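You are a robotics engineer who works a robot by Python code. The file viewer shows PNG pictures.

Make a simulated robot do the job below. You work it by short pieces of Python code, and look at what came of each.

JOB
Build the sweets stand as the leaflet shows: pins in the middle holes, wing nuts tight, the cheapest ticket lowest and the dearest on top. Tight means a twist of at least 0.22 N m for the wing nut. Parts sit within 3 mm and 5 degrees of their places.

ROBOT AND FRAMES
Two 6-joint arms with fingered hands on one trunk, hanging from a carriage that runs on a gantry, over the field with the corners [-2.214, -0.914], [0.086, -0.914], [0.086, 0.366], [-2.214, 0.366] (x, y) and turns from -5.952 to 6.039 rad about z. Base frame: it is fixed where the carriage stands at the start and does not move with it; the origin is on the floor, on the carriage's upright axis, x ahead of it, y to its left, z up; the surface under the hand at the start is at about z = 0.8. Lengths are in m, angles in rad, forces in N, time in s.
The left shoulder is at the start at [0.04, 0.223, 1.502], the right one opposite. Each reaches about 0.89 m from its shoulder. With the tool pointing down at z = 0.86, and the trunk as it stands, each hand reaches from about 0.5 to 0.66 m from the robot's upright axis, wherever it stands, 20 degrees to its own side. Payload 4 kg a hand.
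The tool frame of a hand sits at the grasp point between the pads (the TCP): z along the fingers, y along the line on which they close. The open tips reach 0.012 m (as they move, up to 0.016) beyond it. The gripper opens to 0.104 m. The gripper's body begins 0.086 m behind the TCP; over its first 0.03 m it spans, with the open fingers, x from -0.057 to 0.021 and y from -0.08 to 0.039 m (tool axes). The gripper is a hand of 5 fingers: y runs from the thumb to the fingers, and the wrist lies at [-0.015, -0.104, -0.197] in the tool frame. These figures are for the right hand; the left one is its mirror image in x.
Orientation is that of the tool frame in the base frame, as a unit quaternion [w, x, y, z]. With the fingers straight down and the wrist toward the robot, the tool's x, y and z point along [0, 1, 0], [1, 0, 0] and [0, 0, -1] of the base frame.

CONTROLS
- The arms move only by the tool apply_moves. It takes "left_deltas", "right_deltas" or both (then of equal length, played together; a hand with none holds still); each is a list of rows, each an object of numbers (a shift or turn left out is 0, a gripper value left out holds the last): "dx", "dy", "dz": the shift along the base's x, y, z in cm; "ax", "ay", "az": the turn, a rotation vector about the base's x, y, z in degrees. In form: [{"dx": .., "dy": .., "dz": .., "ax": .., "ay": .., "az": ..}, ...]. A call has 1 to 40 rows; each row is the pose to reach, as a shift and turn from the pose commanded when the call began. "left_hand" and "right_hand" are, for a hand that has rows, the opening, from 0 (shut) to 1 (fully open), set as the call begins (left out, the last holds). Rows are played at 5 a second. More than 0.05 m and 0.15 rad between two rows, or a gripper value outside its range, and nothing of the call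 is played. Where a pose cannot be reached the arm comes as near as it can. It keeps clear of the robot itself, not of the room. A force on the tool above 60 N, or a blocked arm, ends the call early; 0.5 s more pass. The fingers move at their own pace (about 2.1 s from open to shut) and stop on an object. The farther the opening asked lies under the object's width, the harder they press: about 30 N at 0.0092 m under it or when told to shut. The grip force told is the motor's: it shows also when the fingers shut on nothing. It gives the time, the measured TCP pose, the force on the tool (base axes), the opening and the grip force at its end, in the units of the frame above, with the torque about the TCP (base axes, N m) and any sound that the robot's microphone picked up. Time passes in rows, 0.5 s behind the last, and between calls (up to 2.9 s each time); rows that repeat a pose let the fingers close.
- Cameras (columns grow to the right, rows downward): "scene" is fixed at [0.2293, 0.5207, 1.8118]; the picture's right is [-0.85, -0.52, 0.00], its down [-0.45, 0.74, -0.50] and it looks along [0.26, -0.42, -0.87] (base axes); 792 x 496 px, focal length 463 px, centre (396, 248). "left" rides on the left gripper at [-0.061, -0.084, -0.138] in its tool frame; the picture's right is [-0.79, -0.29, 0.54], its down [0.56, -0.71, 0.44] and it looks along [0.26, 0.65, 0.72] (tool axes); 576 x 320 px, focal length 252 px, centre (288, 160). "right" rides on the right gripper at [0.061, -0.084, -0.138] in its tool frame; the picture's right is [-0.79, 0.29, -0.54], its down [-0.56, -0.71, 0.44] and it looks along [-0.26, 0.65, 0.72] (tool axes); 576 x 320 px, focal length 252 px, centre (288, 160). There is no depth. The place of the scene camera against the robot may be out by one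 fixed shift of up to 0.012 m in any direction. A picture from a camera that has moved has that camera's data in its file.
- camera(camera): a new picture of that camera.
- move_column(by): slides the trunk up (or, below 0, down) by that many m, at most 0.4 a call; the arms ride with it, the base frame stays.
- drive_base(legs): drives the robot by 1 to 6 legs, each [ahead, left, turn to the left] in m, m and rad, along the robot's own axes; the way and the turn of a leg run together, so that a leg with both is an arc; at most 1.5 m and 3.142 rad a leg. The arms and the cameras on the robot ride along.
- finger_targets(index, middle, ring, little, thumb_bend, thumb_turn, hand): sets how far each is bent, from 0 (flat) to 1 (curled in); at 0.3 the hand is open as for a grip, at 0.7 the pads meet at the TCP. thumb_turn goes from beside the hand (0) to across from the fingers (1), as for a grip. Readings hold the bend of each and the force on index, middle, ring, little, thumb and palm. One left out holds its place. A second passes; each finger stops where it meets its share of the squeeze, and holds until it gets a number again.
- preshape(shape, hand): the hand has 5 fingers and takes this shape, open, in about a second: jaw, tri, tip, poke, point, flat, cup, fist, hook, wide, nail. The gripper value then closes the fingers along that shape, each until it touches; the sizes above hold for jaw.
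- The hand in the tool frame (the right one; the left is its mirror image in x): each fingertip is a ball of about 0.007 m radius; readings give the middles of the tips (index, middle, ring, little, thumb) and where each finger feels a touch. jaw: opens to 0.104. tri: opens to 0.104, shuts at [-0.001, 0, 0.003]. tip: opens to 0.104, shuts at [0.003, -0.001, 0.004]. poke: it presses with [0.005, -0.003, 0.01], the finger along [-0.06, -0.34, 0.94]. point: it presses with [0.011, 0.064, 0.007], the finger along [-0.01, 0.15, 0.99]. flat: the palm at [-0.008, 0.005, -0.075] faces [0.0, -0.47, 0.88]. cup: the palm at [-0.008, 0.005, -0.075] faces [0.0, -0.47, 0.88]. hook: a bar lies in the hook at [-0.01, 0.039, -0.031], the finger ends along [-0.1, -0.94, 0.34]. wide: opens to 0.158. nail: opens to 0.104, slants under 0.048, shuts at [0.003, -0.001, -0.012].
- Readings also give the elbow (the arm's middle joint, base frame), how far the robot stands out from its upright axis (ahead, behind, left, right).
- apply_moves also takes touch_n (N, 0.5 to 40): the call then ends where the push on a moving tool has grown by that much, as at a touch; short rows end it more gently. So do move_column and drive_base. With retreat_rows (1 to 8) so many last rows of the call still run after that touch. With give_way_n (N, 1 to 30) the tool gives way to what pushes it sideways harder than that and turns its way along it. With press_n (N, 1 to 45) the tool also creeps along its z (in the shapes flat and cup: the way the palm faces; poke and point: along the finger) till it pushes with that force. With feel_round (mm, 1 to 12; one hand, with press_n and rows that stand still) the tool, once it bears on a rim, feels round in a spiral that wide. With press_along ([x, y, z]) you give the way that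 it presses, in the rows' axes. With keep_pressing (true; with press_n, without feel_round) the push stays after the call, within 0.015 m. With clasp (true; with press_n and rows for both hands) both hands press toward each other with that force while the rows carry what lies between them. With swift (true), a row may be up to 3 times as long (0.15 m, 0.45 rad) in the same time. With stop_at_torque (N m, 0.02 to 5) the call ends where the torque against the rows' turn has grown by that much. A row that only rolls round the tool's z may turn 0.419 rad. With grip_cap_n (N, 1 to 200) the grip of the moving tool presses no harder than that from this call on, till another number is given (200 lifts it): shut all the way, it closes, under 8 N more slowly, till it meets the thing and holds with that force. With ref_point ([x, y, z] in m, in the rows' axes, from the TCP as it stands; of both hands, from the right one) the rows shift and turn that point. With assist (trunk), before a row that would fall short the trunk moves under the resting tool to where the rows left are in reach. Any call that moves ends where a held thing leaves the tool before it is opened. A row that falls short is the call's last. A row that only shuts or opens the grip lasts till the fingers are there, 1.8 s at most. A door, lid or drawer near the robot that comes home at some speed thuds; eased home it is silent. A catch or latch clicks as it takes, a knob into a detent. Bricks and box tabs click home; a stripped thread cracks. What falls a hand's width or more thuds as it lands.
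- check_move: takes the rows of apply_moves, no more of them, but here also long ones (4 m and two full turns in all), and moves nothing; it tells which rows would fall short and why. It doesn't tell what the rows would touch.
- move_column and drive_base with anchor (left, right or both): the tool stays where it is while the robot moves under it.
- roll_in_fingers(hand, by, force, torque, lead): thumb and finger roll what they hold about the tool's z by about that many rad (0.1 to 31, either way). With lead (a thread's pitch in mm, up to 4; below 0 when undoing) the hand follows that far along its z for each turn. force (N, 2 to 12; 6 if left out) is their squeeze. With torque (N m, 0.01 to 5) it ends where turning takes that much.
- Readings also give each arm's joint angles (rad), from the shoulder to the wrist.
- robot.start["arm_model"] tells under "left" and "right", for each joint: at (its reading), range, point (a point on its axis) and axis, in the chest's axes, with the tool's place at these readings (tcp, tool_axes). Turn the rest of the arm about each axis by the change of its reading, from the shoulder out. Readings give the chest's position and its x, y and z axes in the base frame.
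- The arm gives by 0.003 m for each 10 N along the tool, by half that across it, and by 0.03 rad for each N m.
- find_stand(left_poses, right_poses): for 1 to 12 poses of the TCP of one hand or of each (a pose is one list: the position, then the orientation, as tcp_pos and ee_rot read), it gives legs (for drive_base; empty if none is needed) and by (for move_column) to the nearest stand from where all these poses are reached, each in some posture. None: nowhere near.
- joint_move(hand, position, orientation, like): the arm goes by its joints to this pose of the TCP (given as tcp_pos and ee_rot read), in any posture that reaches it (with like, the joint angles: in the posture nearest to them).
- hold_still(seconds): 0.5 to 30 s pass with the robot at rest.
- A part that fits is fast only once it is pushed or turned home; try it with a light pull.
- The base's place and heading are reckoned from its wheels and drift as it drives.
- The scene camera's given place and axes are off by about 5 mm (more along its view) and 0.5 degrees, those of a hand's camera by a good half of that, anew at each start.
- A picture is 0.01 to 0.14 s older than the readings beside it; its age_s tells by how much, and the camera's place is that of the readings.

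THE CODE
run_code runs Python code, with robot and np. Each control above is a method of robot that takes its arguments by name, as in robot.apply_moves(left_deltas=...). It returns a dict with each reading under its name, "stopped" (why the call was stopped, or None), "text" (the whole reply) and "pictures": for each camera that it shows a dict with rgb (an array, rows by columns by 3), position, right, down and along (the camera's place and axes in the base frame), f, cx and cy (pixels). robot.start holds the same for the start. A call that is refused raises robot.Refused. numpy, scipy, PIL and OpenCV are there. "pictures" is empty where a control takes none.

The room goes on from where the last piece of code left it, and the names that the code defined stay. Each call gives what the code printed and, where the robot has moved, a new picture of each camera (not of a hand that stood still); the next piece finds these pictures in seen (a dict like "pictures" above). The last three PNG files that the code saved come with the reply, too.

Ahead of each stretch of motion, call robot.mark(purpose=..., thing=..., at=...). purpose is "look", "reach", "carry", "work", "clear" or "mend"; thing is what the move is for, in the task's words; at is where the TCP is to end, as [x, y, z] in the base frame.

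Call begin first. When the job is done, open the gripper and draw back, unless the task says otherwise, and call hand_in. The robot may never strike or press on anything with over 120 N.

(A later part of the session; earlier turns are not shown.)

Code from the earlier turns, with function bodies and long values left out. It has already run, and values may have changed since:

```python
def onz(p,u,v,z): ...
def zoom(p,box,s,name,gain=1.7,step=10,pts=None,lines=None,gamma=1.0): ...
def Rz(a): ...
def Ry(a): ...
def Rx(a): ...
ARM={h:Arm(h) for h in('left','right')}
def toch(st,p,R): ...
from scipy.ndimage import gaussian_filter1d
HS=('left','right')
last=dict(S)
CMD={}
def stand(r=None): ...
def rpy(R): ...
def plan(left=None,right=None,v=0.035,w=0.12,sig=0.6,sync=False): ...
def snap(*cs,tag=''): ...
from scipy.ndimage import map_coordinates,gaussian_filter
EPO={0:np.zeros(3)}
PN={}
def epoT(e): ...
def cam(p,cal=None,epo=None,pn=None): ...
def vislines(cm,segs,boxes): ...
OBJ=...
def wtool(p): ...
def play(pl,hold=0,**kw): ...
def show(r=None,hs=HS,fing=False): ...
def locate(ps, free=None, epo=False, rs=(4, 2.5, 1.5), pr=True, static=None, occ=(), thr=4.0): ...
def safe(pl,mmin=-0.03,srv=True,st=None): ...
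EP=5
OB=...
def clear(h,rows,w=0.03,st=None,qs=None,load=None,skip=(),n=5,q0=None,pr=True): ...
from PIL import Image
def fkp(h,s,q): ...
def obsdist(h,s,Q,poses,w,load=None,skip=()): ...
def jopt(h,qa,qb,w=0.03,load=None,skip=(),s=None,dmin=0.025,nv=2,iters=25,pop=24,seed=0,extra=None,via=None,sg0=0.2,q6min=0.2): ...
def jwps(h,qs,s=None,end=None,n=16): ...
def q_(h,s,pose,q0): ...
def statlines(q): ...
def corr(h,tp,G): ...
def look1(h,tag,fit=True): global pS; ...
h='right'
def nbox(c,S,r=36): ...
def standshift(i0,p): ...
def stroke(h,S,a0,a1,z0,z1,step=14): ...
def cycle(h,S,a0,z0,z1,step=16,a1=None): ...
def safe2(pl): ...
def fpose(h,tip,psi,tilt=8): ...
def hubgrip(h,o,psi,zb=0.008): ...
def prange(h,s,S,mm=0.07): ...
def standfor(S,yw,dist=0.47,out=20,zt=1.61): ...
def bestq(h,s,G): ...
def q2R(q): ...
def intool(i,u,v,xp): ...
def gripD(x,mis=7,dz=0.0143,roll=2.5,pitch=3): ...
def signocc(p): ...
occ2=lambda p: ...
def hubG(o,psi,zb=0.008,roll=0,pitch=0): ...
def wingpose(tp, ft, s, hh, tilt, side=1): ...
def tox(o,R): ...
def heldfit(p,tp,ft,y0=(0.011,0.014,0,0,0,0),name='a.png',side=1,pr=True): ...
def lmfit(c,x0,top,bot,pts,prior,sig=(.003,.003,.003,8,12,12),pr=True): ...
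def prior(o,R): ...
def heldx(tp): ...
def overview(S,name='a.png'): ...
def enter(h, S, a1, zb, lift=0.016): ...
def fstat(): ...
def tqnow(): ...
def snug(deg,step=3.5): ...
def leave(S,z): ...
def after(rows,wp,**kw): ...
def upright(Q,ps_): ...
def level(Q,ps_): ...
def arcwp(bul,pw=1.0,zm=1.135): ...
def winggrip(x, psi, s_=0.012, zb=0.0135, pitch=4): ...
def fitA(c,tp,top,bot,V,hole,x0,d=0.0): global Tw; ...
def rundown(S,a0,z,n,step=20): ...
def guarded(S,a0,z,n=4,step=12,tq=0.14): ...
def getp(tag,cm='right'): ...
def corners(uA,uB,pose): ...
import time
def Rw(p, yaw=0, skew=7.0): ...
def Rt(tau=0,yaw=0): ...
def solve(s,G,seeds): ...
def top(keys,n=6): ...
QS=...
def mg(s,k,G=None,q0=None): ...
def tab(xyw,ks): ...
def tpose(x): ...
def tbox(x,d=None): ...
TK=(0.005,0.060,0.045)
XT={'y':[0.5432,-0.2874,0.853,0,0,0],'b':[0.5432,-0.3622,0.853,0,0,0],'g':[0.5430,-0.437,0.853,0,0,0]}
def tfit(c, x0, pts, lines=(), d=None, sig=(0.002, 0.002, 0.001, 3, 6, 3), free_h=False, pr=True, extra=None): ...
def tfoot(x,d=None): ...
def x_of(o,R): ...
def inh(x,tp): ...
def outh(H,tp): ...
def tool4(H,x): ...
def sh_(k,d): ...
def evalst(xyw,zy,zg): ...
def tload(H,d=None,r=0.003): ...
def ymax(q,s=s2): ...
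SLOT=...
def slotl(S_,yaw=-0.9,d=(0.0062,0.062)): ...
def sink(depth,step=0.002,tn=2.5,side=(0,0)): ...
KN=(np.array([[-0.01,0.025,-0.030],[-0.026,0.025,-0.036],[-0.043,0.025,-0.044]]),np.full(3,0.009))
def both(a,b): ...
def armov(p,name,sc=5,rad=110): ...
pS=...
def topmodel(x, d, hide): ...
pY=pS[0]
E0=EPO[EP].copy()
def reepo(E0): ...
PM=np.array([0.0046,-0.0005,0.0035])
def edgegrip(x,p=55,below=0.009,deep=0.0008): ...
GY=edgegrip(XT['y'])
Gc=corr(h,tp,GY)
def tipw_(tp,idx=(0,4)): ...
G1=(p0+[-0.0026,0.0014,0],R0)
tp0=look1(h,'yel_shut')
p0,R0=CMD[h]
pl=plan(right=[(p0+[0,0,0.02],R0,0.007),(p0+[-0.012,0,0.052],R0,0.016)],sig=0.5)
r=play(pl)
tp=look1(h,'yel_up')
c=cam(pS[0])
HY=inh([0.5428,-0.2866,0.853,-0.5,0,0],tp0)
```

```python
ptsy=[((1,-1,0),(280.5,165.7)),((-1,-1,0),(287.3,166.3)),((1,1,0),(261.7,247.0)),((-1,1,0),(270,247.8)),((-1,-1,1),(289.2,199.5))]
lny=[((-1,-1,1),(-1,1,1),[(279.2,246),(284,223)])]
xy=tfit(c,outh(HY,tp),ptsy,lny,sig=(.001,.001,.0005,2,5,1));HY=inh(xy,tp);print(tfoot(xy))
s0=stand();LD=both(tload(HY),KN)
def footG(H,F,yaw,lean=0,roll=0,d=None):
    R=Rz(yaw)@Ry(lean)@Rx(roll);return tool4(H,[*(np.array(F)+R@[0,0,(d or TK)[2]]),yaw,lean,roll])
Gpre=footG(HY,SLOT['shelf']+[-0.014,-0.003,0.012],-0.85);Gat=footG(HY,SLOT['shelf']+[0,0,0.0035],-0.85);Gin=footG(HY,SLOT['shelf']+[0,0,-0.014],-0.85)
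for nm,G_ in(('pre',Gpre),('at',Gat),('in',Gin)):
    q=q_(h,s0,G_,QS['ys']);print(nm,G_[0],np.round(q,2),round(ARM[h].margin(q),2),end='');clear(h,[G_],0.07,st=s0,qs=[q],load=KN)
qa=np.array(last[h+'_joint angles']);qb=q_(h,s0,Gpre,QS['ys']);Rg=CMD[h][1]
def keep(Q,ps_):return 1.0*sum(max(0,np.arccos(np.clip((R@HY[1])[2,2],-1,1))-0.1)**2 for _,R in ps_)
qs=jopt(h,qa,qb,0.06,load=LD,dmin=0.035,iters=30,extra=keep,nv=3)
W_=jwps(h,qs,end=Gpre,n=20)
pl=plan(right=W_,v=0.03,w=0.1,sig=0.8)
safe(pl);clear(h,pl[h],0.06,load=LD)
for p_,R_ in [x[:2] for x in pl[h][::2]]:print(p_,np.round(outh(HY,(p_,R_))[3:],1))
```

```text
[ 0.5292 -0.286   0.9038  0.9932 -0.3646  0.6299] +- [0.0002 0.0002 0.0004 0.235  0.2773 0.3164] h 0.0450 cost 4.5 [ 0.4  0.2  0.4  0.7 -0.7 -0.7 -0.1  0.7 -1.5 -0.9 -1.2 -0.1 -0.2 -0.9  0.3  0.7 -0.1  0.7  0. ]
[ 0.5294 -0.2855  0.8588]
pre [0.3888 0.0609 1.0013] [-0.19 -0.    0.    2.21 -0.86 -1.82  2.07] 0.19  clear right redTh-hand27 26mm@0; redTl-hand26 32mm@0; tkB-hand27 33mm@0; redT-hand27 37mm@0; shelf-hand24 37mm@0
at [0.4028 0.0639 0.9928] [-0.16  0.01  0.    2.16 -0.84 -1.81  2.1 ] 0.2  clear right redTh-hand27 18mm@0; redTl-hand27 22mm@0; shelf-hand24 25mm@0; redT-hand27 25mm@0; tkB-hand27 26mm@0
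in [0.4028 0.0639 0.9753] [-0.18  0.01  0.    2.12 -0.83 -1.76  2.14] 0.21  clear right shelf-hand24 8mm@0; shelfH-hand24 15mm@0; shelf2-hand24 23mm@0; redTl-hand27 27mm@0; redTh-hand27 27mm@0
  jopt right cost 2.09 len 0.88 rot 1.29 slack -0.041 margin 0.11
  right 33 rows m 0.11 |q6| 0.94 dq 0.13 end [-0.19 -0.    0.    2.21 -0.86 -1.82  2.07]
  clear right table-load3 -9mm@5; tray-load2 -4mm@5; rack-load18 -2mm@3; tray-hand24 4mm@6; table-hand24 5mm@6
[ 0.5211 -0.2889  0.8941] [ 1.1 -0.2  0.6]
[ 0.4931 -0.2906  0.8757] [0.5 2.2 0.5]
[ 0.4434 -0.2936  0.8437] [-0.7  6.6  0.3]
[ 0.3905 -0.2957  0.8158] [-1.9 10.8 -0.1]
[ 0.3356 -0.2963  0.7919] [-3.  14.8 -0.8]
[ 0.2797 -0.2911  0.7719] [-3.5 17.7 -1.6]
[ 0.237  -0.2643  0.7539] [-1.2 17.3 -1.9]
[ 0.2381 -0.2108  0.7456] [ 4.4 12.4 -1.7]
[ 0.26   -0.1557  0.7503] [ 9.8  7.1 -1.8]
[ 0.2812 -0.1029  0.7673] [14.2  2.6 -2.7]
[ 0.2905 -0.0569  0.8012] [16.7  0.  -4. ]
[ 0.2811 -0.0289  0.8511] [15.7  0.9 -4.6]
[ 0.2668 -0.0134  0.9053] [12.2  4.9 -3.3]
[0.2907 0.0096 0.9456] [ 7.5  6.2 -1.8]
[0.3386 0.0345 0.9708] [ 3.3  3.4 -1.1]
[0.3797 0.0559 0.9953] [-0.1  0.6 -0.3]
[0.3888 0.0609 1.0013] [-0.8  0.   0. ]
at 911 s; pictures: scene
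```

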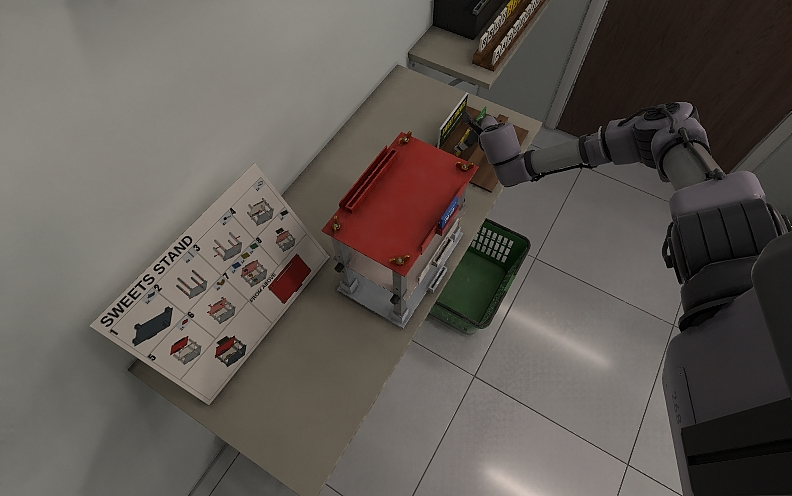

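```python
def probe(p,yaw,lean,q0,H=None,w=0.06,s=None):
    s=s or stand();H=H or HY;R=Rz(yaw)@Ry(lean)@H[1].T;G_=(np.array(p),R);q,e=ARM[h].ik(*toch(s,*G_),np.array(q0,float),it=40,lim=False)
    d=obsdist(h,s,[q],[G_],w,LD)[0];return G_,q,e,d
for p in ([0.47,-0.27,0.895],[0.43,-0.24,0.895],[0.40,-0.19,0.90],[0.385,-0.13,0.92],[0.38,-0.07,0.94],[0.38,-0.02,0.965],[0.38,0.03,0.99]):
    for yaw in (0,12,24):
        for lean in (0,-10):
            G_,q,e,d=probe(p,yaw,lean,[-0.6,0.7,0,1.8,-0.3,-1.2,2.6]);print(p,yaw,lean,np.round(q,2),'e%.3f m %.2f d %.0f'%(e,ARM[h].margin(q),d*1000))
```

```text
[0.47, -0.27, 0.895] 0 0 [-1.07  1.4   0.    1.62  0.18 -0.94  3.38] e0.001 m -0.38 d 19
[0.47, -0.27, 0.895] 0 -10 [-0.92  1.18  0.    1.57 -0.1  -0.95  3.41] e0.000 m -0.40 d 21
[0.47, -0.27, 0.895] 12 0 [-0.96  1.23  0.    1.55 -0.02 -0.78  3.17] e0.027 m -0.17 d 19
[0.47, -0.27, 0.895] 12 -10 [-1.2   1.38  0.    1.49 -0.34 -0.74  3.79] e0.000 m -0.79 d 21
[0.47, -0.27, 0.895] 24 0 [-1.04  1.26  0.    1.43 -0.33 -0.51  3.37] e0.035 m -0.37 d 19
[0.47, -0.27, 0.895] 24 -10 [-1.36  1.48  0.    1.34 -0.74 -0.62  4.21] e0.003 m -1.21 d 21
[0.43, -0.24, 0.895] 0 0 [-0.96  1.19  0.    1.76  0.06 -1.12  3.24] e0.022 m -0.24 d 41
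[0.43, -0.24, 0.895] 0 -10 [-1.11  1.25  0.    1.73 -0.15 -1.06  3.6 ] e0.000 m -0.60 d 37
[0.43, -0.24, 0.895] 12 0 [-1.14  1.29  0.    1.73 -0.13 -0.88  3.4 ] e0.053 m -0.40 d 37
[0.43, -0.24, 0.895] 12 -10 [-1.26  1.34  0.    1.65 -0.39 -0.88  3.81] e0.016 m -0.80 d 33
[0.43, -0.24, 0.895] 24 0 [-1.13  1.23  0.    1.61 -0.44 -0.63  3.46] e0.067 m -0.45 d 33
[0.43, -0.24, 0.895] 24 -10 [-1.4   1.45  0.    1.53 -0.7  -0.77  4.1 ] e0.038 m -1.10 d 30
[0.4, -0.19, 0.9] 0 0 [-1.06  1.23  0.    1.95  0.02 -1.27  3.37] e0.012 m -0.37 d 21
[0.4, -0.19, 0.9] 0 -10 [-1.04  1.1   0.    1.9  -0.22 -1.23  3.46] e0.000 m -0.46 d 47
[0.4, -0.19, 0.9] 12 0 [-1.39  1.54  0.    1.92 -0.14 -1.07  3.74] e0.041 m -0.74 d 40
[0.4, -0.19, 0.9] 12 -10 [-1.39  1.44  0.    1.84 -0.36 -1.11  3.89] e0.008 m -0.89 d 61
[0.4, -0.19, 0.9] 24 0 [-1.17  1.18  0.    1.83 -0.42 -0.83  3.37] e0.068 m -0.37 d 59
[0.4, -0.19, 0.9] 24 -10 [-1.71  1.74  0.    1.73 -0.57 -1.14  4.32] e0.032 m -1.31 d 63
[0.385, -0.13, 0.92] 0 0 [-0.95  1.08  0.    2.12 -0.04 -1.49  3.2 ] e0.000 m -0.20 d 26
[0.385, -0.13, 0.92] 0 -10 [-0.9   0.89  0.    2.06 -0.31 -1.41  3.21] e0.000 m -0.20 d 29
[0.385, -0.13, 0.92] 12 0 [-1.19  1.32  0.    2.12 -0.12 -1.29  3.4 ] e0.028 m -0.39 d 35
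[0.385, -0.13, 0.92] 12 -10 [-1.24  1.25  0.    2.04 -0.36 -1.26  3.58] e0.000 m -0.58 d 35
[0.385, -0.13, 0.92] 24 0 [-1.12  1.11  0.    2.05 -0.36 -1.06  3.17] e0.056 m -0.17 d 42
[0.385, -0.13, 0.92] 24 -10 [-1.13  1.03  0.    1.95 -0.62 -0.97  3.39] e0.032 m -0.39 d 41
[0.38, -0.07, 0.94] 0 0 [-0.65  0.67  0.    2.2  -0.27 -1.69  2.75] e0.000 m 0.25 d 20
[0.38, -0.07, 0.94] 0 -10 [-0.71  0.59  0.    2.15 -0.47 -1.53  2.87] e0.000 m 0.14 d 20
[0.38, -0.07, 0.94] 12 0 [-0.88  0.91  0.    2.23 -0.22 -1.49  2.9 ] e0.000 m 0.10 d 25
[0.38, -0.07, 0.94] 12 -10 [-0.91  0.8   0.    2.17 -0.45 -1.35  3.01] e0.000 m -0.01 d 25
[0.38, -0.07, 0.94] 24 0 [-1.2   1.31  0.    2.22 -0.26 -1.3   3.28] e0.021 m -0.28 d 22
[0.38, -0.07, 0.94] 24 -10 [-1.27  1.27  0.    2.14 -0.49 -1.25  3.5 ] e0.002 m -0.50 d 22
[0.38, -0.02, 0.965] 0 0 [-0.46  0.4   0.    2.25 -0.48 -1.79  2.45] e0.000 m 0.21 d 14
[0.38, -0.02, 0.965] 0 -10 [-0.55  0.34  0.    2.22 -0.63 -1.6   2.59] e0.000 m 0.30 d 15
[0.38, -0.02, 0.965] 12 0 [-0.63  0.55  0.    2.31 -0.38 -1.63  2.48] e0.000 m 0.21 d 20
[0.38, -0.02, 0.965] 12 -10 [-0.72  0.51  0.    2.27 -0.54 -1.44  2.66] e0.000 m 0.25 d 16
[0.38, -0.02, 0.965] 24 0 [-0.87  0.86  0.    2.34 -0.3  -1.44  2.7 ] e0.000 m 0.18 d 15
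[0.38, -0.02, 0.965] 24 -10 [-0.94  0.82  0.    2.27 -0.5  -1.27  2.89] e0.000 m 0.11 d 12
[0.38, 0.03, 0.99] 0 0 [-0.3   0.13  0.    2.26 -0.72 -1.83  2.18] e0.000 m 0.18 d 12
[0.38, 0.03, 0.99] 0 -10 [-0.4   0.08  0.    2.25 -0.82 -1.61  2.34] e0.000 m 0.27 d 7
[0.38, 0.03, 0.99] 12 0 [-0.42  0.23  0.    2.34 -0.6  -1.7   2.13] e0.000 m 0.18 d 12
[0.38, 0.03, 0.99] 12 -10 [-0.53  0.2   0.    2.32 -0.69 -1.47  2.32] e0.000 m 0.19 d 7
[0.38, 0.03, 0.99] 24 0 [-0.57  0.41  0.    2.4  -0.45 -1.56  2.17] e0.000 m 0.11 d 11
[0.38, 0.03, 0.99] 24 -10 [-0.7   0.42  0.    2.37 -0.56 -1.33  2.4 ] e0.000 m 0.15 d 7
at 911 s; pictures: none, as the robot has not moved
```

```python
rs=np.random.RandomState(0);s0=stand();LDs=LD
def samp(s,H,LD_,n=30000,seed=0):
    rs=np.random.RandomState(seed);lo=np.array([-1.05,-0.1,0,1.2,-1.0,-1.9,1.9]);hi_=np.array([0.1,1.35,0,2.4,0.6,-0.7,2.9]);out=[]
    for i in range(n):
        q=rs.uniform(lo,hi_);p,R=fkp(h,s,q)
        if not(0.3<p[0]<0.53 and -0.32<p[1]<0.06 and 0.83<p[2]<1.05):continue
        x=outh(H,(p,R))
        if abs(x[3])>35 or abs(x[4])>22 or abs(x[5])>20:continue
        out.append((p,x[3:],q,obsdist(h,s,[q],[(p,R)],0.06,LD_)[0]))
    return out
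t0=time.time();SM=samp(s0,HY,LD,n=70000);print(len(SM),time.time()-t0)
for y0 in (-0.27,-0.22,-0.17,-0.12,-0.07,-0.02,0.03):
    o=sorted([a for a in SM if abs(a[0][1]-y0)<0.025 and a[3]>0.03],key=lambda a:np.linalg.norm(a[1]*[0.6,1,1])+300*max(0,0.38-a[0][0]))[:4]
    for a in o:print(y0,a[0],np.round(a[1]),np.round(a[2],2),'d %.0f'%(a[3]*1000))
```

```text
3558 51.929917335510254
-0.22 [ 0.5256 -0.2093  1.0394] [-19.  12.  -5.] [-0.2   1.19  0.    1.73  0.48 -1.88  2.68] d 31
-0.22 [ 0.3556 -0.2135  0.8492] [ 2. 21. -3.] [-0.93  1.09  0.    1.86  0.2  -1.32  2.85] d 38
-0.22 [ 0.3577 -0.243   0.8868] [-11.  16. -15.] [-0.82  1.03  0.    1.84  0.13 -1.61  2.89] d 37
-0.22 [ 0.3354 -0.2121  0.8363] [-2. 22. -4.] [-0.84  0.96  0.    1.84  0.16 -1.42  2.78] d 45
-0.17 [ 0.3933 -0.1499  0.8957] [  7.   1. -13.] [-0.75  0.75  0.    1.91 -0.41 -1.42  2.79] d 39
-0.17 [ 0.3785 -0.1764  0.8897] [  8.  12. -11.] [-0.87  0.96  0.    1.95 -0.14 -1.44  2.8 ] d 36
-0.17 [ 0.3962 -0.1573  0.8801] [ 17.   5. -16.] [-0.81  0.78  0.    1.83 -0.49 -1.25  2.75] d 37
-0.17 [ 0.406  -0.1471  0.8952] [ 16.   7. -17.] [-0.75  0.77  0.    1.88 -0.45 -1.35  2.63] d 33
-0.12 [ 0.3768 -0.1164  0.9018] [ 11.   4. -12.] [-0.76  0.69  0.    2.01 -0.44 -1.45  2.67] d 43
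-0.12 [ 0.3808 -0.1105  0.905 ] [ 12.  -8. -11.] [-0.81  0.66  0.    1.96 -0.62 -1.29  2.9 ] d 38
-0.12 [ 0.3527 -0.1098  0.9495] [-4.  5. -6.] [-0.78  0.85  0.    2.24 -0.13 -1.81  2.9 ] d 44
-0.12 [ 0.3939 -0.1439  0.9491] [  7.   3. -15.] [-0.87  0.98  0.    2.09 -0.25 -1.61  2.87] d 30
-0.07 [ 0.3814 -0.0595  0.8909] [14.  4.  1.] [-0.71  0.65  0.    2.09 -0.29 -1.39  2.6 ] d 32
-0.07 [ 0.3605 -0.0457  0.8951] [3. 3. 1.] [-0.61  0.45  0.    2.12 -0.4  -1.57  2.58] d 38
-0.07 [ 0.3465 -0.0532  0.9531] [2. 0. 1.] [-0.75  0.62  0.    2.32 -0.33 -1.69  2.73] d 55
-0.07 [ 0.3729 -0.0794  0.9634] [ 9. -6. -6.] [-0.87  0.78  0.    2.23 -0.44 -1.54  2.89] d 31
-0.02 [ 0.3693 -0.0445  1.0045] [ 3.  1. -7.] [-0.56  0.54  0.    2.35 -0.47 -1.87  2.44] d 38
-0.02 [ 0.364  -0.0412  0.9864] [-3. -7.  5.] [-0.67  0.61  0.    2.37 -0.34 -1.77  2.82] d 36
-0.02 [ 0.3651 -0.0142  0.8832] [13.  6. -1.] [-0.57  0.33  0.    2.08 -0.51 -1.46  2.34] d 41
-0.02 [ 0.3475 -0.0438  0.8983] [ 9. -3. -1.] [-0.74  0.42  0.    2.11 -0.57 -1.37  2.65] d 61
0.03 [0.3754 0.0068 0.8862] [ 1. -1.  8.] [-0.49  0.26  0.    2.08 -0.49 -1.51  2.54] d 30
0.03 [0.3611 0.0533 0.9016] [-3.  0. -6.] [-0.34 -0.07  0.    1.95 -0.97 -1.57  2.35] d 38
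0.03 [0.3671 0.0534 0.88  ] [1. 8. 2.] [-0.32  0.03  0.    1.99 -0.7  -1.65  2.27] d 31
0.03 [0.3528 0.0402 0.9663] [ 7.  5. -2.] [-0.39  0.05  0.    2.27 -0.76 -1.7   2.05] d 38
at 911 s; pictures: none, as the robot has not moved
```

```python
def via(p,ypr,q0,H,s=None):
    s=s or stand();R=Rz(ypr[0])@Ry(ypr[1])@Rx(ypr[2])@H[1].T;q,e=ARM[h].ik(*toch(s,np.array(p),R),np.array(q0,float),it=60,lim=False);print(p,np.round(q,2),'e %.3f'%e);return q
V=[via([0.455,-0.235,0.905],(2,6,-13),[-0.7,1,0,1.6,0,-1.2,2.8],HY),via([0.39,-0.15,0.915],(6,3,-13),[-0.75,0.75,0,1.9,-0.4,-1.4,2.8],HY),via([0.362,-0.045,0.96],(3,0,-4),[-0.7,0.6,0,2.3,-0.35,-1.7,2.7],HY)]
def dense(Q,ps_):return keep(Q,ps_)*0.3
qs=jopt(h,qa,qb,0.06,load=LD,dmin=0.032,iters=30,extra=dense,via=V,sg0=0.04)
W_=jwps(h,qs,end=Gpre,n=20)
pl=plan(right=W_,v=0.03,w=0.1,sig=0.8)
safe(pl);clear(h,pl[h],0.06,load=LD)
for p_,R_ in [x[:2] for x in pl[h][::2]]:print(p_,np.round(outh(HY,(p_,R_))[3:],1))
```

```text
[0.455, -0.235, 0.905] [-0.71  1.04  0.    1.71 -0.05 -1.35  2.83] e 0.000
[0.39, -0.15, 0.915] [-0.79  0.83  0.    1.99 -0.32 -1.51  2.81] e 0.000
[0.362, -0.045, 0.96] [-0.61  0.48  0.    2.26 -0.49 -1.72  2.52] e 0.000
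  jopt right cost 0.87 len 0.56 rot 0.94 slack -0.001 margin 0.11
  right 24 rows m 0.09 |q6| 0.94 dq 0.11 end [-0.19 -0.    0.    2.21 -0.86 -1.82  2.07]
  clear right shelfH-load19 13mm@22; shelf-load19 19mm@23; redTh-hand27 26mm@23; shelf2-load19 28mm@23; rack-load19 29mm@1
[ 0.5216 -0.2892  0.896 ] [ 1.3 -0.2  0.1]
[ 0.5096 -0.2937  0.9082] [ 3.4  2.6 -6.4]
[ 0.4857 -0.2876  0.9193] [  6.7   6.8 -15.5]
[ 0.4433 -0.2615  0.906 ] [  8.5   9.  -18.3]
[ 0.4008 -0.2261  0.8835] [  8.    8.5 -15.2]
[ 0.3644 -0.182   0.8676] [  6.7   7.4 -10.6]
[ 0.3337 -0.1318  0.8676] [ 5.2  6.8 -6.2]
[ 0.3086 -0.0842  0.8908] [ 4.1  7.5 -3.2]
[ 0.2978 -0.0443  0.9311] [ 3.1  8.  -1.7]
[ 0.3218 -0.0057  0.9646] [ 1.1  5.3 -1.1]
[0.3616 0.0329 0.9859] [-0.4  1.9 -0.5]
[0.3869 0.0588 1.0001] [-0.8  0.1 -0. ]
at 911 s; pictures: scene
```

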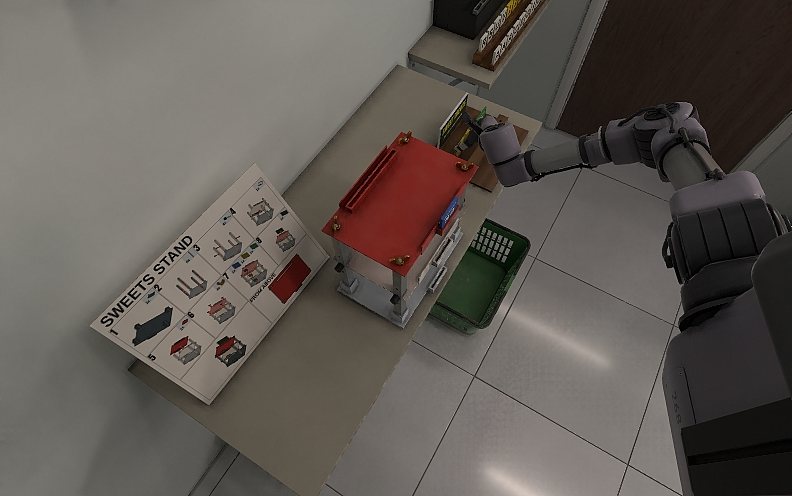

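```python
def trypath(qs,end,H,LD_,w=0.06,pr=True,**kw):
    W_=jwps(h,qs,end=end,n=20);pl=plan(right=W_,**({'v':0.03,'w':0.1,'sig':0.8}|kw))
    try:safe(pl)
    except RuntimeError as e:print(e)
    clear(h,pl[h],w,load=LD_)
    if pr:
        for p_,R_ in [x[:2] for x in pl[h][::2]]:print(p_,np.round(outh(H,(p_,R_))[3:],1) if H else rpy(R_))
    return pl
pl1=trypath([qa]+V+[qb],Gpre,HY,LD)
V2=[via([0.45,-0.255,0.903],(5,7,-16),V[0],HY),via([0.378,-0.165,0.90],(6,6,-12),V[1],HY),via([0.345,-0.05,0.95],(3,3,-3),V[2],HY)]
pl2=trypath([qa]+V2+[qb],Gpre,HY,LD)
```

```text
right 18 rows m 0.15 |q6| 0.95 dq 0.13 end [-0.19 -0.    0.    2.21 -0.86 -1.82  2.07]
  clear right post-1-1-hand40 -3mm@5; redT-hand40 5mm@5; nutNR-hand40 8mm@5; shelfH-load7 11mm@15; shelf-load19 19mm@17
[ 0.5206 -0.2877  0.8952] [ 1.1 -0.1  0.2]
[ 0.4943 -0.2701  0.8989] [ 1.2  3.2 -5.9]
[ 0.4525 -0.2313  0.9047] [  2.3   5.7 -12.6]
[ 0.4143 -0.1855  0.9087] [  4.7   4.6 -13.9]
[ 0.3841 -0.1356  0.9204] [  5.8   2.4 -12. ]
[ 0.3668 -0.083   0.9419] [ 4.5  0.8 -7.7]
[ 0.3646 -0.0293  0.9673] [ 2.2 -0.4 -2.9]
[0.3773 0.0243 0.9888] [-0.  -0.7 -0.5]
[0.3881 0.0584 1.0004] [-0.8 -0.1 -0. ]
[0.45, -0.255, 0.903] [-0.78  1.07  0.    1.67 -0.09 -1.28  2.86] e 0.000
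[0.378, -0.165, 0.9] [-0.85  0.88  0.    1.97 -0.26 -1.47  2.84] e 0.000
[0.345, -0.05, 0.95] [-0.66  0.5   0.    2.28 -0.43 -1.73  2.54] e 0.000
  right 20 rows m 0.13 |q6| 0.94 dq 0.13 end [-0.19 -0.    0.    2.21 -0.86 -1.82  2.07]
  clear right shelfH-load7 12mm@17; post-1-1-hand40 13mm@6; shelf-load19 19mm@19; redT-hand40 19mm@6; rack-load19 20mm@2
[ 0.5214 -0.2887  0.8952] [ 1.2 -0.2  0.3]
[ 0.5016 -0.2858  0.8983] [ 2.4  2.5 -5.5]
[ 0.4627 -0.2643  0.9025] [  4.4   6.1 -13.9]
[ 0.4213 -0.2228  0.8995] [  5.7   7.  -15.4]
[ 0.3856 -0.1751  0.9   ] [  6.    6.2 -12.7]
[ 0.359  -0.1237  0.9128] [ 5.2  5.  -8.8]
[ 0.3468 -0.0714  0.9378] [ 3.7  3.6 -4.7]
[ 0.3532 -0.0202  0.9664] [ 1.6  1.6 -1.5]
[0.3747 0.03   0.9888] [-0.3  0.1 -0.2]
[0.3881 0.0592 1.0006] [-0.8 -0.  -0. ]
at 911 s; pictures: scene
```

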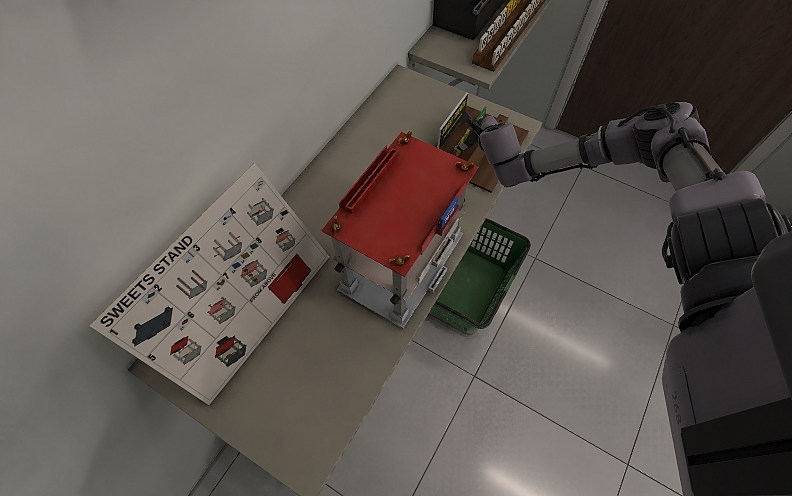

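```python
V3=[via([0.452,-0.272,0.908],(8,8,-19),V[0],HY),via([0.368,-0.182,0.895],(9,7,-13.5),V[1],HY),via([0.335,-0.055,0.945],(5,3,-4),V[2],HY)]
pl3=trypath([qa]+V3+[qb],Gpre,HY,LD)
clear(h,pl3[h],0.06,load=LD,skip=('shelfH','shelf','shelf2','rack'),n=6)
```

```text
[0.452, -0.272, 0.908] [-0.85  1.13  0.    1.64 -0.12 -1.22  2.89] e 0.000
[0.368, -0.182, 0.895] [-0.95  0.95  0.    1.95 -0.27 -1.4   2.92] e 0.000
[0.335, -0.055, 0.945] [-0.73  0.51  0.    2.28 -0.46 -1.68  2.56] e 0.000
  right 22 rows m 0.07 |q6| 0.94 dq 0.12 end [-0.19 -0.    0.    2.21 -0.86 -1.82  2.07]
  clear right shelfH-load19 12mm@19; shelf-load19 19mm@21; rack-load19 23mm@2; redTh-hand27 26mm@21; shelf2-load19 28mm@20
[ 0.522  -0.289   0.8952] [ 1.2 -0.3  0.4]
[ 0.5086 -0.2927  0.8999] [ 2.7  1.8 -4.7]
[ 0.4795 -0.2887  0.9076] [  5.8   5.7 -14.1]
[ 0.4378 -0.2582  0.9044] [  8.4   8.  -18.4]
[ 0.3963 -0.2159  0.8969] [  9.2   7.8 -16.4]
[ 0.3607 -0.1684  0.8982] [  8.7   6.6 -12.4]
[ 0.3381 -0.1163  0.9137] [ 7.2  5.1 -8.2]
[ 0.3353 -0.0638  0.9401] [ 5.3  3.3 -4.6]
[ 0.3517 -0.0137  0.9675] [ 2.5  1.  -2.2]
[0.3763 0.0348 0.9897] [-0.  -0.  -0.7]
[0.3884 0.0598 1.0008] [-0.8 -0.  -0. ]
  clear right redTh-hand27 26mm@21; post-1-1-hand40 28mm@7; redT-hand40 31mm@7; redTl-hand26 32mm@21; tkB-hand27 33mm@21; tkwall-load3 35mm@0
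at 911 s; pictures: scene
```

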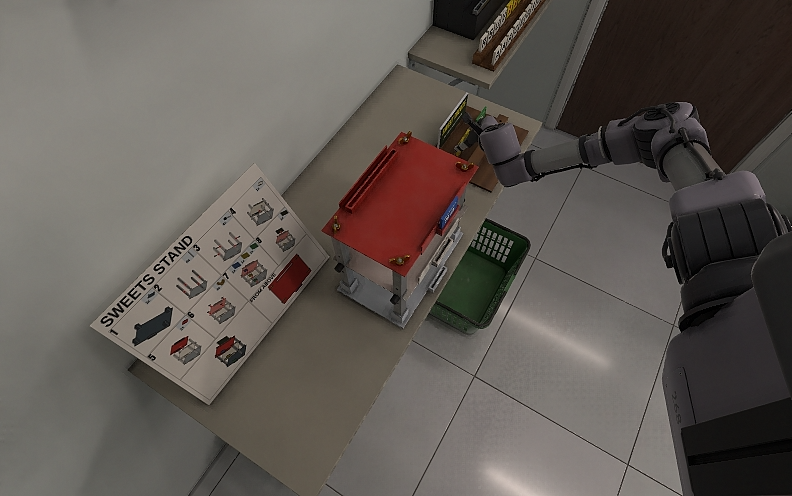

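```python
r=play(pl3);show(r,hs=[h],fing=True)
pS=snap(h,'scene',tag='yel_pre');locate(pS[:1],rs=(5,3,2,1.5),static=['B','SHs','TT','S-1-1','S1-1']);tp=wtool(pS[0]);c=cam(pS[0]);print(tp[0],PN.get(pS[0]['i']),tfoot(outh(HY,tp)))
Image.fromarray(np.hstack([zoom(c,(225,130,325,290),7,None,step=10,gain=1.8),zoom(c,(225,130,325,290),7,None,step=10,gain=1.8,lines=slotl(SLOT['shelf'],-0.85)+vislines(c,*tbox(outh(HY,tp))))])).save('a.png')
```

```text
t 916.3 stopped: None | stand [-0.082  0.291  1.348  0.451]
  right [0.3884 0.0624 1.0025] [ 34.8   3.1 -98.2] err [-0.4  1.6  1.2] [ 0.5 -0.1 -0.1] F [0.0, 0.7, 0.2] T [-0.02, -0.02, -0.01] w 0.0561 g 6.0 q [-0.2  -0.    0.    2.24 -0.85 -1.83  2.06]
    ff [5.5, 0.1, 0.1, 0.0, 5.5, 0.0] tips [[0.0093, 0.0329, 0.0045], [-0.0095, -0.0019, -0.0592], [-0.027, -0.0044, -0.0666], [-0.0431, -0.0073, -0.0701], [0.0, -0.0376, 0.0031]]
   stops so far: 1, the hardest at 65 N
epo [ 0.0033  0.0018 -0.0047] r/B:5(0.50) r/S-1-1:20(0.34) r/SHs:8(0.53) r/TT:86(0.35)
[0.3886 0.0632 1.0011] [ 0.0003  0.0005 -0.0001 -0.0008  0.0014  0.002 ] [0.3943 0.0634 0.9643]
at 916 s; pictures: scene, right, a.png
```

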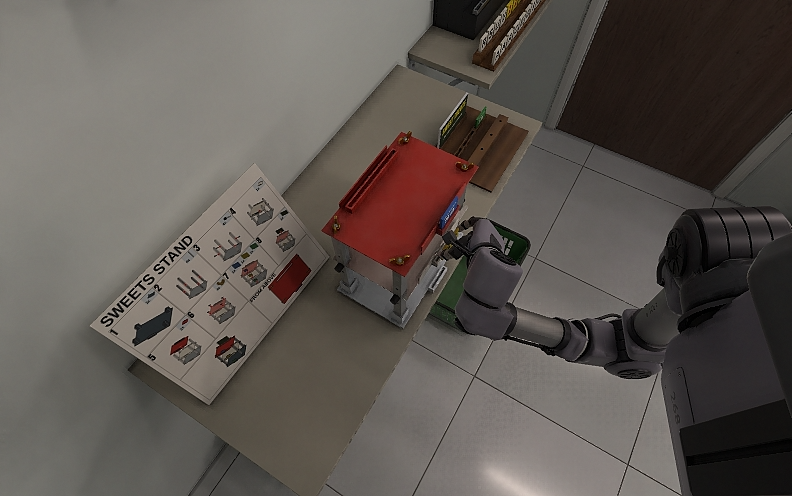

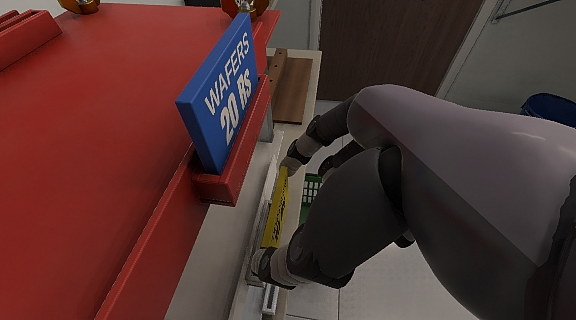

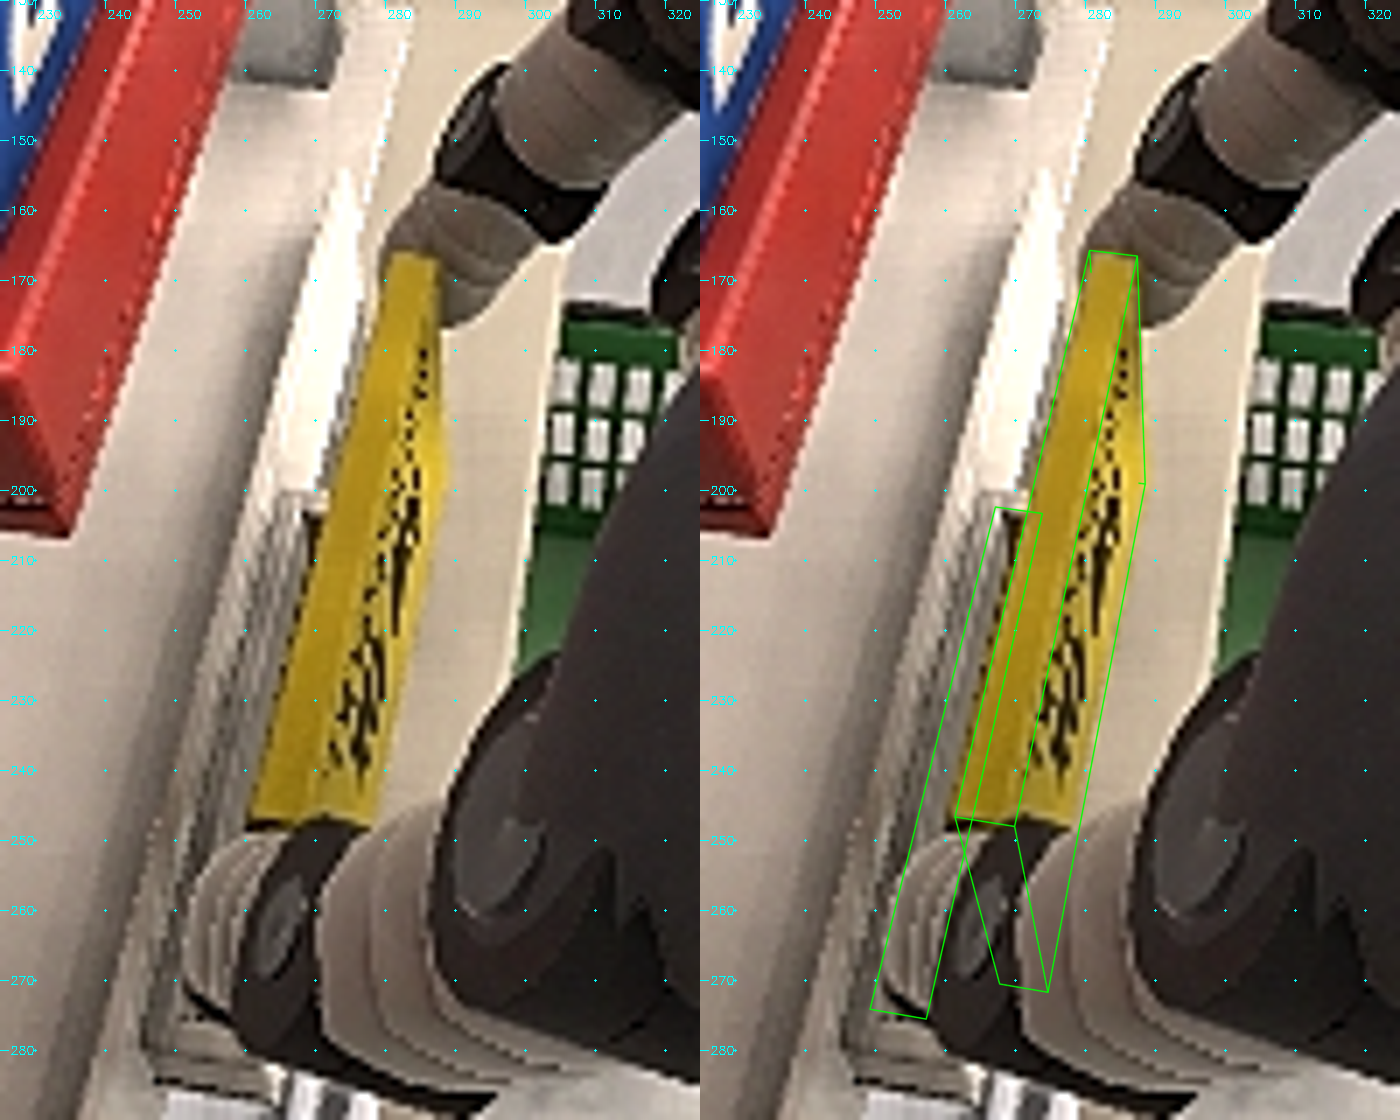

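```python
def subedge(c,a,b,n=8,r=2.0,chan=None):
    # sub-pixel edge points near the picture segment a-b
    g=c['rgb'].astype(float);g=g@np.array(chan or [1/3,1/3,1/3]);a=np.array(a,float);b=np.array(b,float);d=(b-a)/np.linalg.norm(b-a);nr=np.array([-d[1],d[0]]);ss=np.arange(-r-0.5,r+0.51,0.125);out=[]
    for t in np.linspace(0,1,n):
        q=a+(b-a)*t;P=q+ss[:,None,None]*nr+np.linspace(-2,2,5)[None,:,None]*d
        v=map_coordinates(g,[P[...,1]-0.5,P[...,0]-0.5],order=1).mean(1);gr=gaussian_filter1d(np.abs(v[8:]-v[:-8]),2);out.append(tuple(np.round(q+ss[4:-4][gr.argmax()]*nr,2)))
    return out
YC=[0.5,0.5,-1]
e_tb=subedge(c,(277.5,179),(273.2,196),4,chan=YC)+subedge(c,(270.5,207),(261.7,243),5,chan=YC)
e_bf=subedge(c,(288,204),(279,243),7,chan=YC);e_rf=subedge(c,(288,180),(288.7,195),4,chan=YC);e_tr=subedge(c,(282.7,166),(285.3,166.3),2,chan=YC);e_tl=subedge(c,(263,247.1),(267,247.5),2,chan=YC)
print(e_tb,e_bf,e_rf,e_tr,e_tl)
ln=[((1,-1,0),(1,1,0),e_tb),((-1,-1,1),(-1,1,1),e_bf),((-1,-1,0),(-1,-1,1),e_rf),((1,-1,0),(-1,-1,0),e_tr),((1,1,0),(-1,1,0),e_tl)]
xy=tfit(c,outh(HY,tp),[((-1,-1,1),(289.0,199.5))],ln,sig=(.001,.0007,.0004,2,5,0.7));print(tfoot(xy))
for u in [(268.4,203.0),(251.0,275.2),(264.2,220),(259.3,240),(264.8,199.8),(245.3,279.3)]:print(onz(c,*u,0.9525))
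Image.fromarray(np.hstack([zoom(c,(255,190,295,230),18,None,step=5,gain=1.6),zoom(c,(238,245,278,285),18,None,step=5,gain=2.4)])).save('a.png')
```

```text
[(np.float64(277.86), np.float64(179.09)), (np.float64(276.43), np.float64(184.76)), (np.float64(275.0), np.float64(190.43)), (np.float64(273.56), np.float64(196.09)), (np.float64(270.5), np.float64(207.0)), (np.float64(268.42), np.float64(216.03)), (np.float64(266.1), np.float64(225.0)), (np.float64(263.78), np.float64(233.97)), (np.float64(261.46), np.float64(242.94))] [(np.float64(287.76), np.float64(203.94)), (np.float64(286.38), np.float64(210.47)), (np.float64(285.0), np.float64(217.0)), (np.float64(283.5), np.float64(223.5)), (np.float64(280.05), np.float64(229.55)), (np.float64(280.74), np.float64(236.56)), (np.float64(279.37), np.float64(243.08))] [(np.float64(288.0), np.float64(180.0)), (np.float64(288.11), np.float64(185.01)), (np.float64(288.34), np.float64(190.01)), (np.float64(288.82), np.float64(194.99))] [(np.float64(282.67), np.float64(166.25)), (np.float64(285.24), np.float64(166.8))] [(np.float64(263.02), np.float64(246.85)), (np.float64(267.02), np.float64(247.25))]
[ 0.3944  0.063   1.0091 -1.9283 -0.7049  0.6726] +- [0.0001 0.0002 0.0004 0.197  0.1797 0.2793] h 0.0450 cost 20.1 [-1.4  0.1 -0.3 -0.1 -0.   0.1 -0.5  0.2  0.3  0.4  0.4  0.7  0.8  0.8  0.5 -5.5  0.6  0.7 -0.8 -0.6 -0.1  1.2 -0.2 -0.8 -0.2  0.7  0.1 -0.1 -0.5 -0.5 -0.2
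  0.4 -0. ]
[0.395  0.0636 0.9642]
[0.41   0.0332 0.9525]
[0.4107 0.0953 0.9525]
[0.4103 0.05   0.9525]
[0.4106 0.0679 0.9525]
[0.414  0.0304 0.9525]
[0.4142 0.0987 0.9525]
at 916 s; pictures: a.png
```

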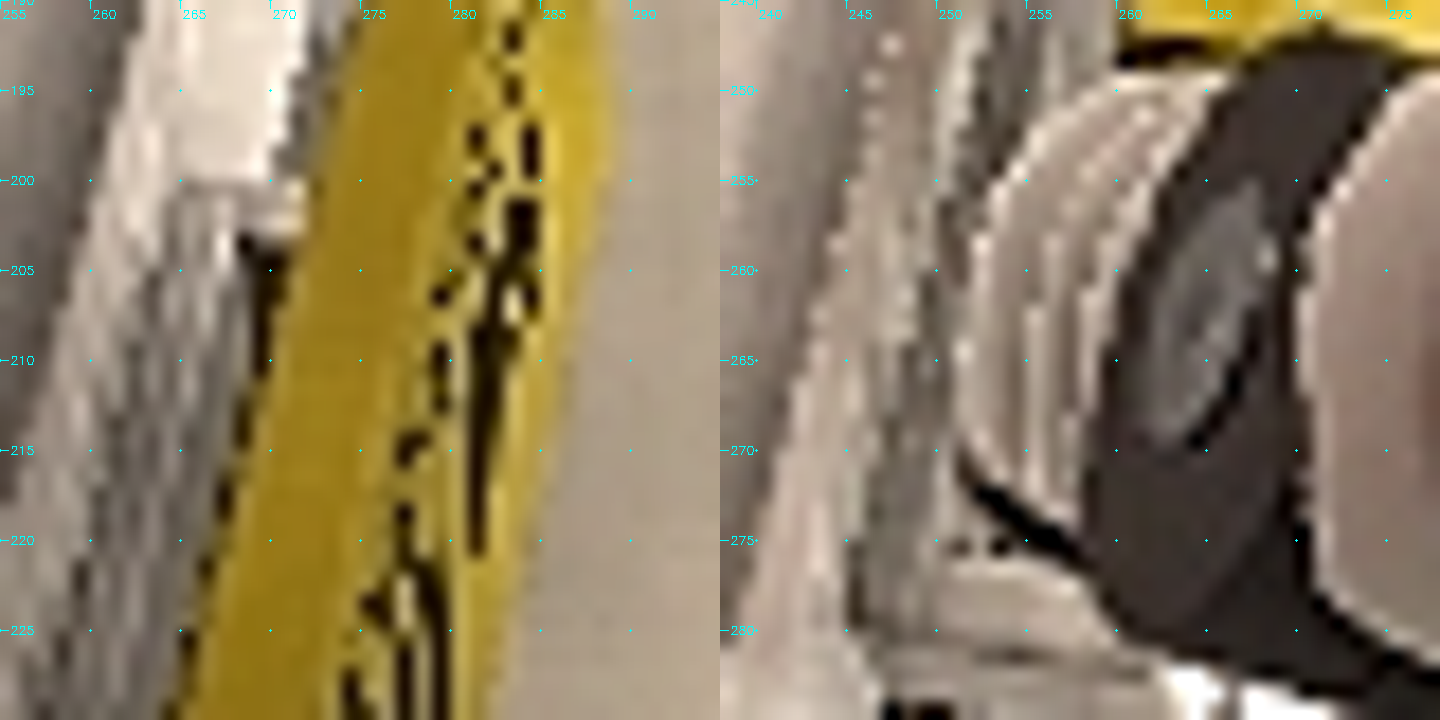

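```python
e_bf.pop(4)
xy=tfit(c,outh(HY,tp),[((-1,-1,1),(289.0,199.5))],ln,sig=(.001,.0007,.0004,2,5,0.7));print(tfoot(xy));HY=inh(xy,tp)
SLOT['shelf']=np.array([0.4074,0.0640,0.9525])
G=footG(HY,SLOT['shelf']+[0,0,0.0035],-0.75);Gc=corr(h,tp,G)
pl=plan(right=[(Gc[0]+[-0.002,0,0.005],Gc[1],0.005),(Gc[0],Gc[1],0.004)],sig=0.5);safe(pl);clear(h,pl[h],0.06,load=KN,n=3)
r=play(pl);show(r,hs=[h],fing=True)
pS=snap(h,'scene',tag='yel_at');locate(pS[:1],rs=(3,2,1.5),static=['B','SHs','TT','S-1-1','S1-1']);tp=wtool(pS[0]);c=cam(pS[0]);print(tp[0],PN.get(pS[0]['i']),tfoot(outh(HY,tp)))
Image.fromarray(np.hstack([zoom(c,(245,155,315,290),9,None,step=10,gain=1.8),zoom(c,(245,155,315,290),9,None,step=10,gain=1.8,lines=slotl(SLOT['shelf'],-0.75)+vislines(c,*tbox(outh(HY,tp))))])).save('a.png')
```

```text
[ 0.3944  0.0631  1.0092 -1.7204 -0.3493  0.7185] +- [0.0001 0.0002 0.0004 0.2004 0.1896 0.2788] h 0.0450 cost 2.5 [-1.   0.2  0.1  0.1  0.2  0.2 -0.5  0.2  0.1  0.1  0.   0.2  0.1  0.1 -0.3 -0.3 -0.4 -0.7 -0.7 -0.3  0.8 -0.1 -0.7 -0.2  0.7  0.1 -0.1 -0.5 -0.4 -0.1  0.5
 -0. ]
[0.3947 0.0636 0.9642]
  right 6 rows m 0.18 |q6| 1.81 dq 0.02 end [-0.17  0.01  0.    2.18 -0.84 -1.81  2.07]
  clear right redTh-hand27 18mm@4; redTl-hand27 24mm@5; shelf-hand24 25mm@5
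t 917.6 stopped: None | stand [-0.082  0.291  1.348  0.451]
  right [0.4005 0.0618 0.9945] [ 34.4   2.  -97.5] err [-1.3  0.2  1.4] [ 0.1  0.1 -0.3] F [-0.3, 0.1, 0.4] T [-0.02, 0.01, 0.0] w 0.0561 g 6.0 q [-0.17  0.02  0.    2.19 -0.83 -1.82  2.07]
    ff [5.5, 0.0, 0.0, 0.0, 5.6, 0.0] tips [[0.0093, 0.0329, 0.0045], [-0.0095, -0.0019, -0.0592], [-0.027, -0.0044, -0.0666], [-0.0431, -0.0073, -0.0701], [0.0, -0.0376, 0.0031]]
   stops so far: 1, the hardest at 65 N
epo [ 0.0033  0.0018 -0.0047] r/TT:46(0.31)
[0.4013 0.0628 0.994 ] [ 0.0001 -0.     -0.0001 -0.0003 -0.0008 -0.0002] [0.4071 0.0626 0.957 ]
at 918 s; pictures: scene, right, a.png
```

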